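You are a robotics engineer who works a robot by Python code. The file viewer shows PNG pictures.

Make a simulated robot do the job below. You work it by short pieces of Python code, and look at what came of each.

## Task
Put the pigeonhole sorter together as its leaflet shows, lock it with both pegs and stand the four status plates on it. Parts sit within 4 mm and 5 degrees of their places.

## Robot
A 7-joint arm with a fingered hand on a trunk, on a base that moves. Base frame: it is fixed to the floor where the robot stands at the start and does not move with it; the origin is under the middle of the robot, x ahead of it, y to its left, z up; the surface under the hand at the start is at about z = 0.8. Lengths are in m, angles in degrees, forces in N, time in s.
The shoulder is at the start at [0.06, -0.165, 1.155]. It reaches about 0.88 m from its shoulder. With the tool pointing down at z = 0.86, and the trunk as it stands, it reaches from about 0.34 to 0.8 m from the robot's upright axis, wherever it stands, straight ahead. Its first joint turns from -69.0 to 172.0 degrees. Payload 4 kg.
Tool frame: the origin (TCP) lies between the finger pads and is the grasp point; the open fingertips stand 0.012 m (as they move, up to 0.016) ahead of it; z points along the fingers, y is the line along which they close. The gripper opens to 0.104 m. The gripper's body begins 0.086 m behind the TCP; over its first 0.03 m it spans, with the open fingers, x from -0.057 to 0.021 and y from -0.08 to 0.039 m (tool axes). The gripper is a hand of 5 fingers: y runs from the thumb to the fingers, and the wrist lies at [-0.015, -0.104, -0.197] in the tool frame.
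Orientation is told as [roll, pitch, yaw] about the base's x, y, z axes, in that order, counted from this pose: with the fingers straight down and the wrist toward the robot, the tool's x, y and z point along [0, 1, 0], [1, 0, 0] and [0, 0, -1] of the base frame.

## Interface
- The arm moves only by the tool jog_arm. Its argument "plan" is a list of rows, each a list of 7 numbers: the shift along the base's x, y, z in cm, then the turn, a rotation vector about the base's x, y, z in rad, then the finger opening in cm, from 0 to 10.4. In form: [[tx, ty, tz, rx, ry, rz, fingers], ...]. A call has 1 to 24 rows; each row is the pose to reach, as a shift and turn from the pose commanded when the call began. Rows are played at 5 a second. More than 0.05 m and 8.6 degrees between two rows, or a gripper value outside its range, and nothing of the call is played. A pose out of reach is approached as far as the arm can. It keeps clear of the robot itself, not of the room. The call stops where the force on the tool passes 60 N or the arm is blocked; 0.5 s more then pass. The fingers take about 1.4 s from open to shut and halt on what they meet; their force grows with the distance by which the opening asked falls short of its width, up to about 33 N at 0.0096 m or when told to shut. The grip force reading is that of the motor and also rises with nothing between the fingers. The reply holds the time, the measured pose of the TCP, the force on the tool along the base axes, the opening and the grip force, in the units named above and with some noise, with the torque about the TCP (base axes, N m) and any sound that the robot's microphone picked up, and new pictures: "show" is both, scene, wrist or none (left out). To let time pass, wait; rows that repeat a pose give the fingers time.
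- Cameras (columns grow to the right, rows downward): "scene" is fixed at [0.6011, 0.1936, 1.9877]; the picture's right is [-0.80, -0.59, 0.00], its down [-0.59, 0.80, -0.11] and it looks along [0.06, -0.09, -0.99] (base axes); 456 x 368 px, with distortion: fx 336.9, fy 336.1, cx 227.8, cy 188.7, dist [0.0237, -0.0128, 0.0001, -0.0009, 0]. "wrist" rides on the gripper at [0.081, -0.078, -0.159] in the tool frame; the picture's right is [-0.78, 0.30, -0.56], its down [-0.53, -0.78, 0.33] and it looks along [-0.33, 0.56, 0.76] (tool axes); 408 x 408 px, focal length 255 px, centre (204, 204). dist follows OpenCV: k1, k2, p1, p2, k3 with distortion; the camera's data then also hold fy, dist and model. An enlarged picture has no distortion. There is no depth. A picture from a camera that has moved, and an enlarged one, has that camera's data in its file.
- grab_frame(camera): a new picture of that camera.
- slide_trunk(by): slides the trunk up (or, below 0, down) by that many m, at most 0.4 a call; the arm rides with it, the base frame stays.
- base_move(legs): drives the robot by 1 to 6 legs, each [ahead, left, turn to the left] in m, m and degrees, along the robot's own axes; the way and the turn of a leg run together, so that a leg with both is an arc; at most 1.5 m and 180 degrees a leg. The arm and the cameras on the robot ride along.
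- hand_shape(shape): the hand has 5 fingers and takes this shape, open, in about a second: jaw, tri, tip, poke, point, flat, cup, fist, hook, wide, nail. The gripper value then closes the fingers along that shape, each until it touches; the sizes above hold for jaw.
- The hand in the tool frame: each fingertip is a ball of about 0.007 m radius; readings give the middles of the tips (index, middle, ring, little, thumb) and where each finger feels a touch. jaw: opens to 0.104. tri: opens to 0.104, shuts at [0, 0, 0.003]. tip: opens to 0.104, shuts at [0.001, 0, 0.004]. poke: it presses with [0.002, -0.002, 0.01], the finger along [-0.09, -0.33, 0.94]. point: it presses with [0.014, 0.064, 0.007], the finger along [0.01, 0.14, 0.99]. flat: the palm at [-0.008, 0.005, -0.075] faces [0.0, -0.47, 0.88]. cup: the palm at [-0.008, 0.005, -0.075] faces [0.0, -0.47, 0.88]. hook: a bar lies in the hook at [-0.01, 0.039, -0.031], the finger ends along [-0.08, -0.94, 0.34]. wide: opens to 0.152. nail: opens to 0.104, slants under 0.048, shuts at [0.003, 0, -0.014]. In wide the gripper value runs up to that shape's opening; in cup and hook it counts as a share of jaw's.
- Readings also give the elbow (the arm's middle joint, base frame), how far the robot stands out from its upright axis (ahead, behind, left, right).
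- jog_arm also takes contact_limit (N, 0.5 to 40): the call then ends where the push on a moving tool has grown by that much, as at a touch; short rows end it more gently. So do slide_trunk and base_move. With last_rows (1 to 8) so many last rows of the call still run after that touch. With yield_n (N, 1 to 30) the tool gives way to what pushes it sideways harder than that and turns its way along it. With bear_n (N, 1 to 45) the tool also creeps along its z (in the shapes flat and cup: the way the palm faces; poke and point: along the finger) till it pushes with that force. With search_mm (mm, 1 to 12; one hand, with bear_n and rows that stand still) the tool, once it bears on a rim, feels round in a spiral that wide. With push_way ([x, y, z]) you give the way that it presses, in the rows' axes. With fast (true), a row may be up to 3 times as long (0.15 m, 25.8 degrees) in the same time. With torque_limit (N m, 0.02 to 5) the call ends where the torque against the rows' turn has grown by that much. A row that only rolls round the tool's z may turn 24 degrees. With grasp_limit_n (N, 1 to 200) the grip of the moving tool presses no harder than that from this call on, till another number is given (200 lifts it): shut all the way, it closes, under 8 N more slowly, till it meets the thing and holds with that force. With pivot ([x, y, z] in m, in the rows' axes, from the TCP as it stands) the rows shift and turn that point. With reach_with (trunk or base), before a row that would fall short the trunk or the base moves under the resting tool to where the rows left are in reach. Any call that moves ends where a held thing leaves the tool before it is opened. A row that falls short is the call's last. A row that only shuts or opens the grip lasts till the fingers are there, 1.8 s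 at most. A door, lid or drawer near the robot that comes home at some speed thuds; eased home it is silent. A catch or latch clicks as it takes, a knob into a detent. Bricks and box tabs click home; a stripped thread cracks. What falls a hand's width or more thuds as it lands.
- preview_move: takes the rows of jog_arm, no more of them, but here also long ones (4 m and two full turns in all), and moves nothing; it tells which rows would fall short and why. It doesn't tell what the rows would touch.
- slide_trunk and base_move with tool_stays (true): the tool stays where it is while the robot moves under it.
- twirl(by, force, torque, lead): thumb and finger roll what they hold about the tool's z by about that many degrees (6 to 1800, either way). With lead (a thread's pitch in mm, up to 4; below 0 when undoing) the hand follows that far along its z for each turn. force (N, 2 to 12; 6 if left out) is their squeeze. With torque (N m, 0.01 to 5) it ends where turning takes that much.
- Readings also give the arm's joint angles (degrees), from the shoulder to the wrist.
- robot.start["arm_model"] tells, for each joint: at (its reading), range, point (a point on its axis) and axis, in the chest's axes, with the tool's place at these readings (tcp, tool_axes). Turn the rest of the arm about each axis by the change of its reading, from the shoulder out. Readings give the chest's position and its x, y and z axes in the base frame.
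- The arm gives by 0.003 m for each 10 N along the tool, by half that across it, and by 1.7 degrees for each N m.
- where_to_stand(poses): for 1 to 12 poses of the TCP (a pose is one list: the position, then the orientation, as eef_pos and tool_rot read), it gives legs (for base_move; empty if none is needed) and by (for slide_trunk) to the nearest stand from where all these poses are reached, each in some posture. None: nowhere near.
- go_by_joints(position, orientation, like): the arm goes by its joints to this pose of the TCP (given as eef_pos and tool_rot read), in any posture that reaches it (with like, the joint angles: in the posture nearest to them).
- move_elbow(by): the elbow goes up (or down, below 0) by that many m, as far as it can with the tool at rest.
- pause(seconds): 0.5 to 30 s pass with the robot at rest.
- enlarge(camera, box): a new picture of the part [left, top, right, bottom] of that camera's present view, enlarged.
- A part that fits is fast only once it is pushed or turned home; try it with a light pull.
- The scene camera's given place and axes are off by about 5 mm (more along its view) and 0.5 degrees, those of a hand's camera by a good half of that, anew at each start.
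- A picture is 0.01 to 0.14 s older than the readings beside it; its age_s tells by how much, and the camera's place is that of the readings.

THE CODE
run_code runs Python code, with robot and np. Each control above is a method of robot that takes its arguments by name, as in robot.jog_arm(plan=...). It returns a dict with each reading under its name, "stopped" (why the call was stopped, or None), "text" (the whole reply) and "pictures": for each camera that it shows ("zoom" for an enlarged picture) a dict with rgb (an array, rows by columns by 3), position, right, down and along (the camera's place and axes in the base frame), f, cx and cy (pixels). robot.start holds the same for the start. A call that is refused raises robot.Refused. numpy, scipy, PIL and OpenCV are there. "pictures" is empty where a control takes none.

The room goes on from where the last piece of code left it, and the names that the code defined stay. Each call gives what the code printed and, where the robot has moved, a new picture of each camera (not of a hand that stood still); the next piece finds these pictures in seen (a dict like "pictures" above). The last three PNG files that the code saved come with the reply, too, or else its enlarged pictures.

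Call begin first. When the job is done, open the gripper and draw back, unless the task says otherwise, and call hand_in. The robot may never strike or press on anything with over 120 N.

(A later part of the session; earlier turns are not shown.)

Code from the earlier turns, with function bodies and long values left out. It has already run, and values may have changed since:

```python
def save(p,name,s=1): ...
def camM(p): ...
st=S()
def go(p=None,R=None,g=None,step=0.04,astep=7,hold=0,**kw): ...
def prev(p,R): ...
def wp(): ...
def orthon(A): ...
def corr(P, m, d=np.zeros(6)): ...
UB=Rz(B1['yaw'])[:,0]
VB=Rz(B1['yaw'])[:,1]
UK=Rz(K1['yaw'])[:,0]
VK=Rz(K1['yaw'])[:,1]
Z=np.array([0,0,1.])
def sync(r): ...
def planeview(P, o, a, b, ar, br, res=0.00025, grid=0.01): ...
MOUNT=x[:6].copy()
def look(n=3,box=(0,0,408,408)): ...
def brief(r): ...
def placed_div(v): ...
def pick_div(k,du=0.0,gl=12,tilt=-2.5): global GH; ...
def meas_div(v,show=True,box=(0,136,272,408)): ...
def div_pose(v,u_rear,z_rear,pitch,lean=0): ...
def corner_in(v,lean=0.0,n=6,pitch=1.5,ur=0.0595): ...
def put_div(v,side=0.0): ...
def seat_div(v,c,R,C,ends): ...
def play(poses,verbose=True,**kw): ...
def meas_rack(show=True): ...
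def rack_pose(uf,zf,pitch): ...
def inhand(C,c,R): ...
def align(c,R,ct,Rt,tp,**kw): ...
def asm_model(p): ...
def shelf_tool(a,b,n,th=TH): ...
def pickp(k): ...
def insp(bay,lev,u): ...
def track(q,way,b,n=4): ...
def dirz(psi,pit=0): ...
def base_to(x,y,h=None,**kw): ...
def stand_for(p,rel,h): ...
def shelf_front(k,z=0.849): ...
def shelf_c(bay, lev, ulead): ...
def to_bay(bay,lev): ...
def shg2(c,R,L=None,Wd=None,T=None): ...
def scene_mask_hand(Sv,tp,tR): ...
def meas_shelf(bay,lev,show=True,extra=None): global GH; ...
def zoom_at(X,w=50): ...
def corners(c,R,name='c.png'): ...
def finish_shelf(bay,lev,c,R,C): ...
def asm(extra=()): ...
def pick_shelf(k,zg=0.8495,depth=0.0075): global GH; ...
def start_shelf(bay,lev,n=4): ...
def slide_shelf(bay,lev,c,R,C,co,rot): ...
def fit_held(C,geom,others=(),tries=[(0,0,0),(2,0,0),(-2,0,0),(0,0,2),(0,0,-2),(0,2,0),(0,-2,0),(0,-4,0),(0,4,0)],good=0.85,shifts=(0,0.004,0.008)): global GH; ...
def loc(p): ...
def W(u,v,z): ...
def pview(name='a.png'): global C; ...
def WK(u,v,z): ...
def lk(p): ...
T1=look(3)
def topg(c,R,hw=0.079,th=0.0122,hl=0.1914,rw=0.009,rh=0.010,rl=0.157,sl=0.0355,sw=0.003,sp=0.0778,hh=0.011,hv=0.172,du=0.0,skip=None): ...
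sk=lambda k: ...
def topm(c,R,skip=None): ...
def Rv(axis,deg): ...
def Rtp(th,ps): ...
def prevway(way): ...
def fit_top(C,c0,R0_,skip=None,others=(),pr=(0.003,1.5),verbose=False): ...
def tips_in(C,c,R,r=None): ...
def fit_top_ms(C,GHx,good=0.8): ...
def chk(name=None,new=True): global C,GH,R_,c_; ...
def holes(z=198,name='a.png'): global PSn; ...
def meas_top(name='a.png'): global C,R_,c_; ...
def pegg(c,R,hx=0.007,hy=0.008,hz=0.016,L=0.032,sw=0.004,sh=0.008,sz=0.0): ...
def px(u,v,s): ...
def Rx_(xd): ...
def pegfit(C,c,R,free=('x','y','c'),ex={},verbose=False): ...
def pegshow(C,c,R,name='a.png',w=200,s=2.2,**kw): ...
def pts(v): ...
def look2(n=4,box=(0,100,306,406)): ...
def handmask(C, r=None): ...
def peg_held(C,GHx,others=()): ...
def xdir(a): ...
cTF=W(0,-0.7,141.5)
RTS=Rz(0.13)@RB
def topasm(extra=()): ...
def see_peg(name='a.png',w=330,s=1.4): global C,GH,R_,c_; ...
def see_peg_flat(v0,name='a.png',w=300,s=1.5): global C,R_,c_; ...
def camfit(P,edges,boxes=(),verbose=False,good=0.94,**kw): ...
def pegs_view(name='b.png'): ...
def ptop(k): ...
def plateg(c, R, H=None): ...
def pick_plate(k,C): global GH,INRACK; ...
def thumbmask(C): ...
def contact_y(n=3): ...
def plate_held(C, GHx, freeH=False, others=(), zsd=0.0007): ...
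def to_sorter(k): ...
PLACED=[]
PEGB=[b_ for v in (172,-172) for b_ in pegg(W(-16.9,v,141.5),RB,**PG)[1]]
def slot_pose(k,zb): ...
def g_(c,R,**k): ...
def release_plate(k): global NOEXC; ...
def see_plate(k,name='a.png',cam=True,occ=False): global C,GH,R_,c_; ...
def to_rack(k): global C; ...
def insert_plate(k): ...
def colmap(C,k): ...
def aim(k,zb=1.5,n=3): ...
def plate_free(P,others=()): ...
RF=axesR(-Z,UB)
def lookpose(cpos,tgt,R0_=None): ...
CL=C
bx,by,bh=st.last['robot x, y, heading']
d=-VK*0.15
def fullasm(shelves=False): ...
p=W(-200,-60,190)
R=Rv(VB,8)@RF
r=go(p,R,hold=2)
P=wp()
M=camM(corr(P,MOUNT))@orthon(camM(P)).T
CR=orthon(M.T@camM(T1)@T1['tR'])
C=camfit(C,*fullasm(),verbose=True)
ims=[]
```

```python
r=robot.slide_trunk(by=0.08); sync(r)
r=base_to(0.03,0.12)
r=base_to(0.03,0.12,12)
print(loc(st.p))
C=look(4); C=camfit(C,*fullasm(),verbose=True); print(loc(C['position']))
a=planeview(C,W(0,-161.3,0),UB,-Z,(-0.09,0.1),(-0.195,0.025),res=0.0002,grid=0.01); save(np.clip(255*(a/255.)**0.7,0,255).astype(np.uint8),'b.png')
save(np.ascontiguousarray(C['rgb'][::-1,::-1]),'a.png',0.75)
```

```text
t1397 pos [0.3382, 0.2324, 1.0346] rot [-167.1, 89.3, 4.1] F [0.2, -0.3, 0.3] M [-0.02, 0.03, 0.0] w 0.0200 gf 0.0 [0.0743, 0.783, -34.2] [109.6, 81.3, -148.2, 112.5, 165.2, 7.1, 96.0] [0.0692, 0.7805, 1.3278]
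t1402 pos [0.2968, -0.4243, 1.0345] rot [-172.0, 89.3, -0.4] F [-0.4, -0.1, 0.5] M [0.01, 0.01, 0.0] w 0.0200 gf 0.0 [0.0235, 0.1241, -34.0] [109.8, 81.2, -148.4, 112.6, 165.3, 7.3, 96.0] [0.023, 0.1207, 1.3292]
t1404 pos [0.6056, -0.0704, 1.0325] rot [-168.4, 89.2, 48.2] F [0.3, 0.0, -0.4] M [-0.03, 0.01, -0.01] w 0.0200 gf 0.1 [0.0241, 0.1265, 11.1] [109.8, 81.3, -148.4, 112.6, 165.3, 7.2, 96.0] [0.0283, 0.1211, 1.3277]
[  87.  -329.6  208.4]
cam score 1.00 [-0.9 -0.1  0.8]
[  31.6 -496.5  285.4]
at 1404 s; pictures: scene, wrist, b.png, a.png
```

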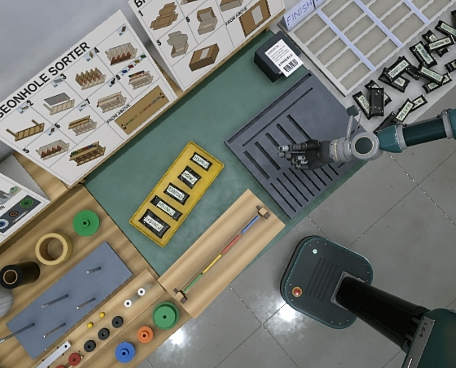

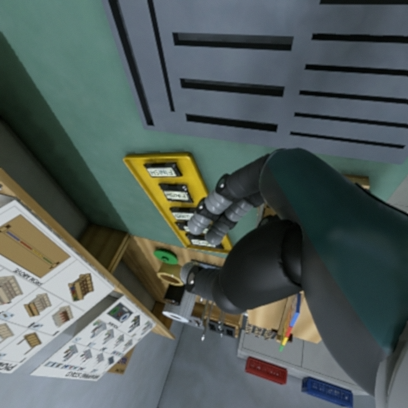

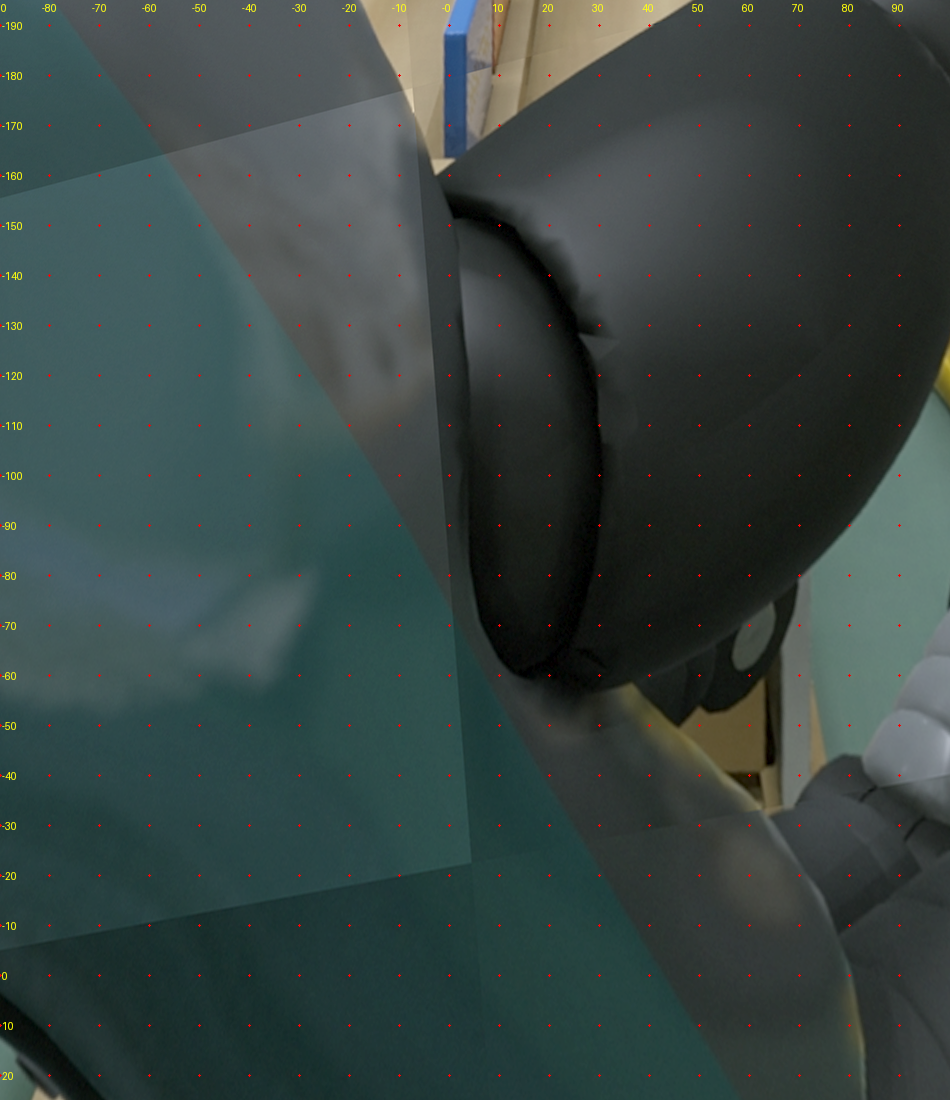

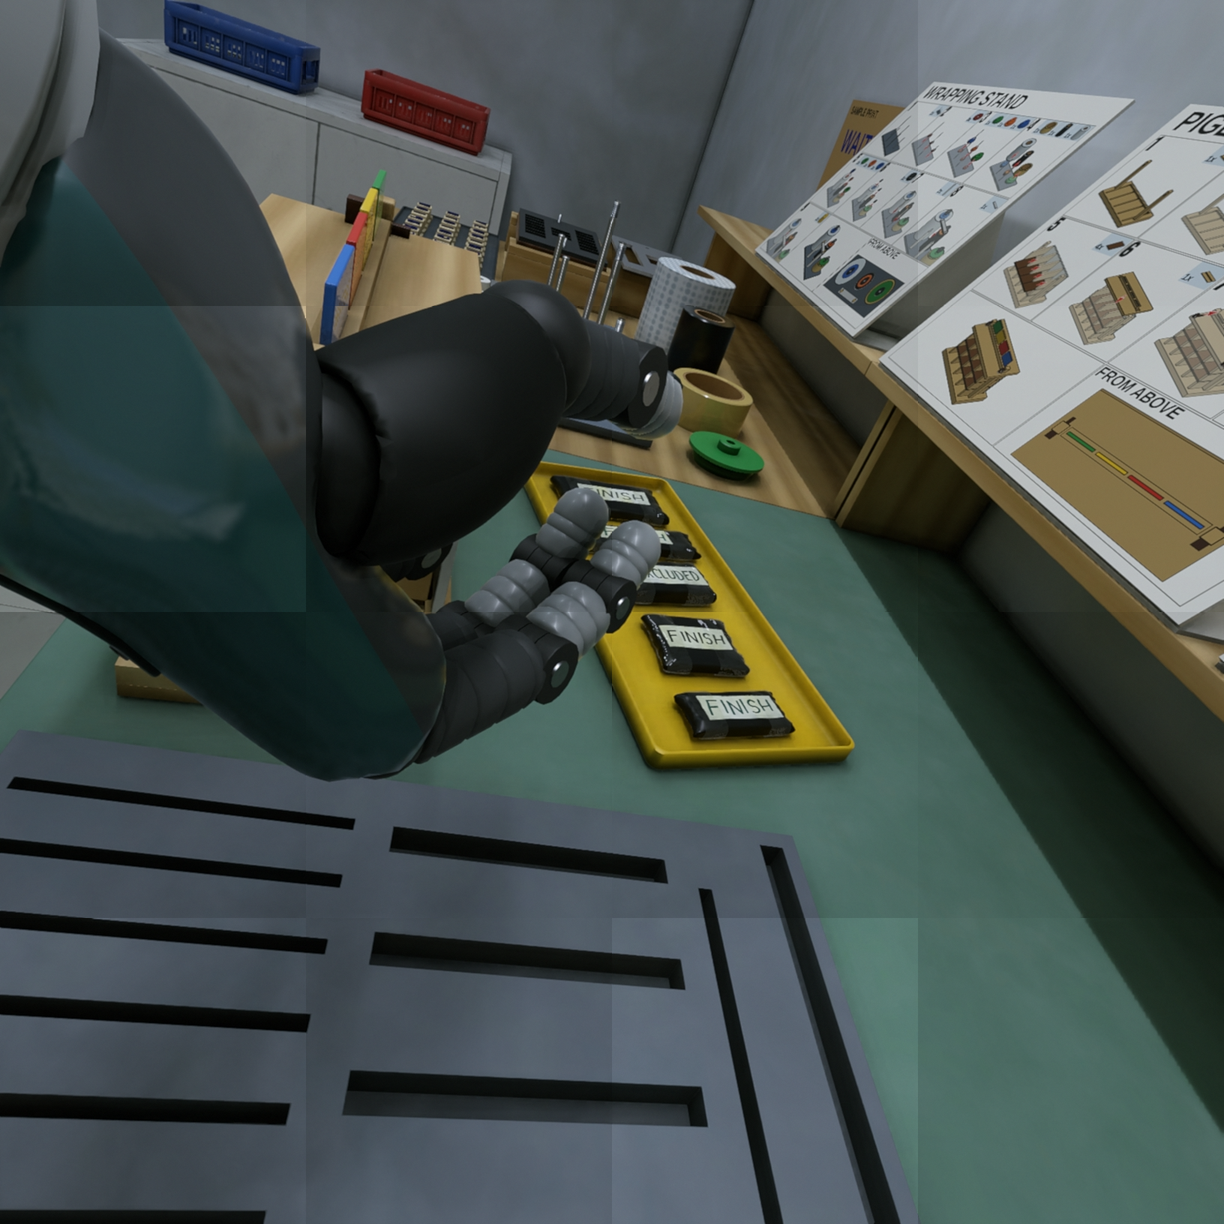

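```python
bx,by,bh=st.last['robot x, y, heading']; d=-UK*0.16-VK*0.03
r=base_to(bx+d[0],by+d[1])
C=look(4); C=camfit(C,*fullasm(),verbose=True); print(loc(C['position']),loc(st.p))
a=planeview(C,W(0,-161.3,0),UB,-Z,(-0.09,0.1),(-0.195,0.025),res=0.0002,grid=0.01); save(np.clip(255*(a/255.)**0.7,0,255).astype(np.uint8),'b.png')
r=go(g=10.4,grasp_limit_n=200,hold=4)
r=robot.pause(seconds=2.0); st.last=r
s0=robot.start['pictures']['scene']['rgb']; s1=robot.grab_frame(camera='scene')['pictures']['scene']['rgb']
save(np.hstack([s0,s1]),'a.png',1.7)
```

```text
t1406 pos [0.4413, -0.0648, 1.0345] rot [-170.2, 89.2, 46.2] F [-0.4, 0.2, 0.1] M [0.0, -0.03, -0.01] w 0.0200 gf 0.0 [-0.1392, 0.1317, 11.1] [109.8, 81.3, -148.4, 112.6, 165.3, 7.2, 96.0] [-0.1379, 0.127, 1.3284]
cam score 0.98 [1.7 2.6 2.2]
[-130.9 -511.4  286.4] [ -77.1 -347.8  208.7]
t1412 pos [0.4418, -0.0647, 1.0341] rot [-168.6, 89.2, 48.1] F [0.05, 0.07, -0.08] M [0.03, 0.04, -0.02] w 0.0982 gf 0.1 err mm [ 0.9 -1.5 -1.2]
at 1414 s; pictures: scene, wrist, b.png, a.png
```

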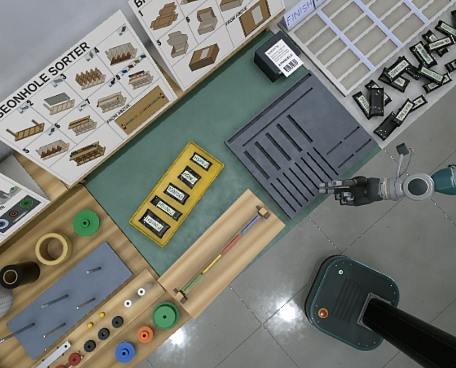

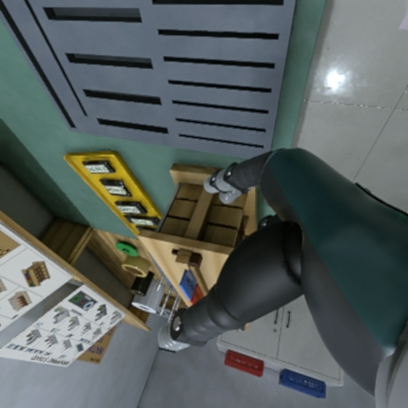

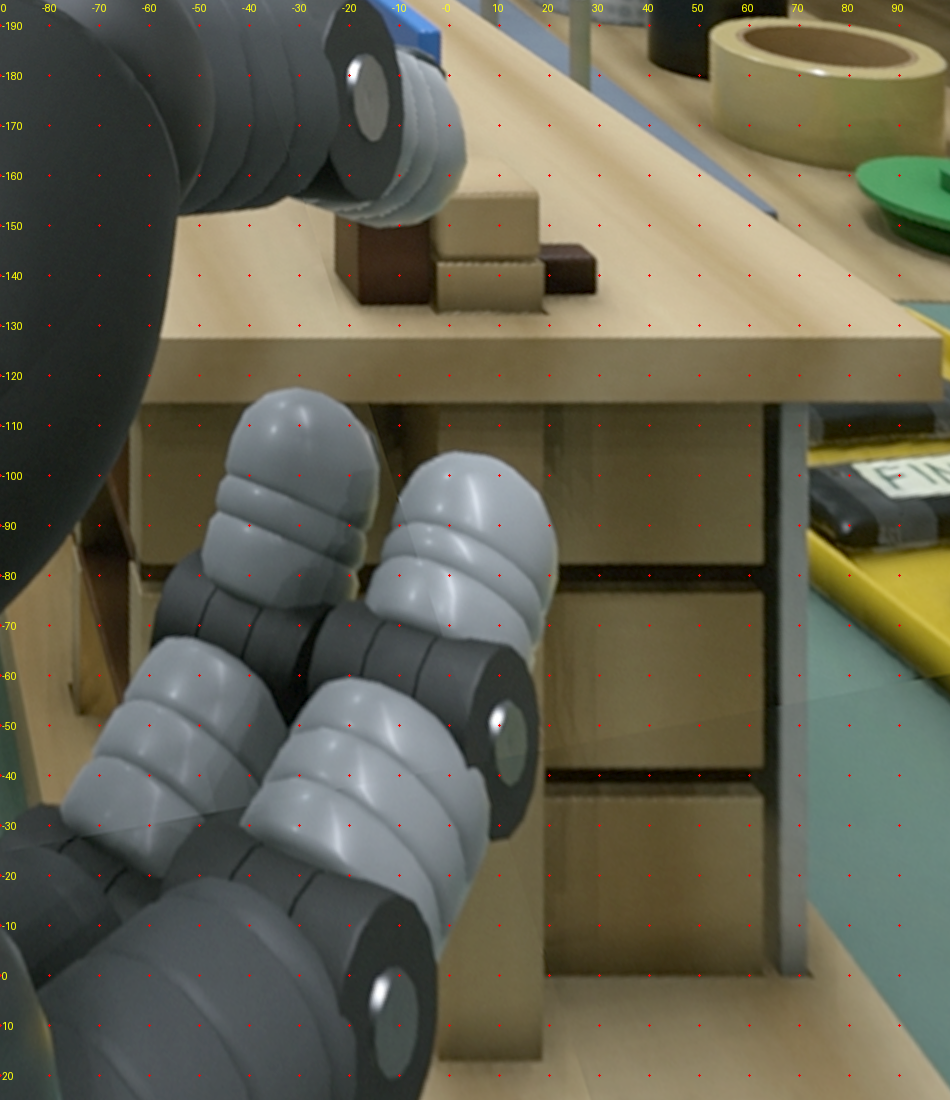

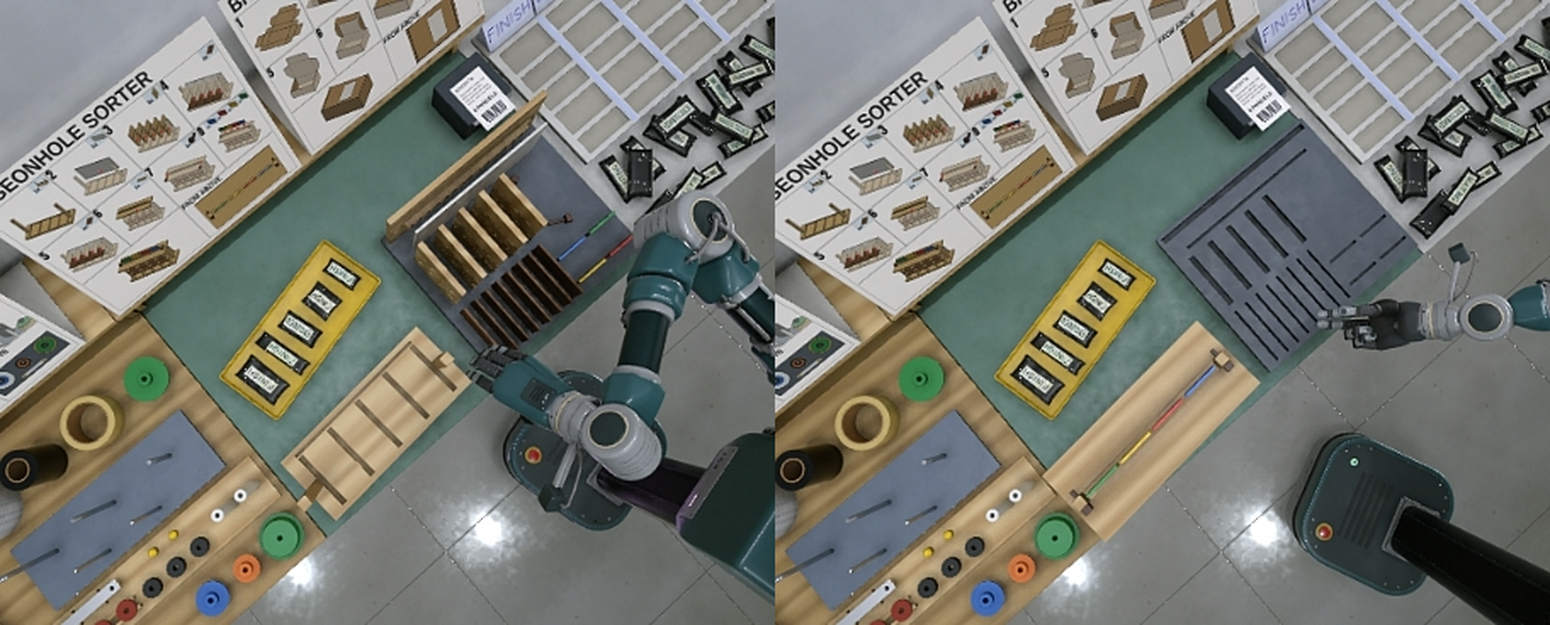

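Request:
hand_in()

```text
Handed in.
```

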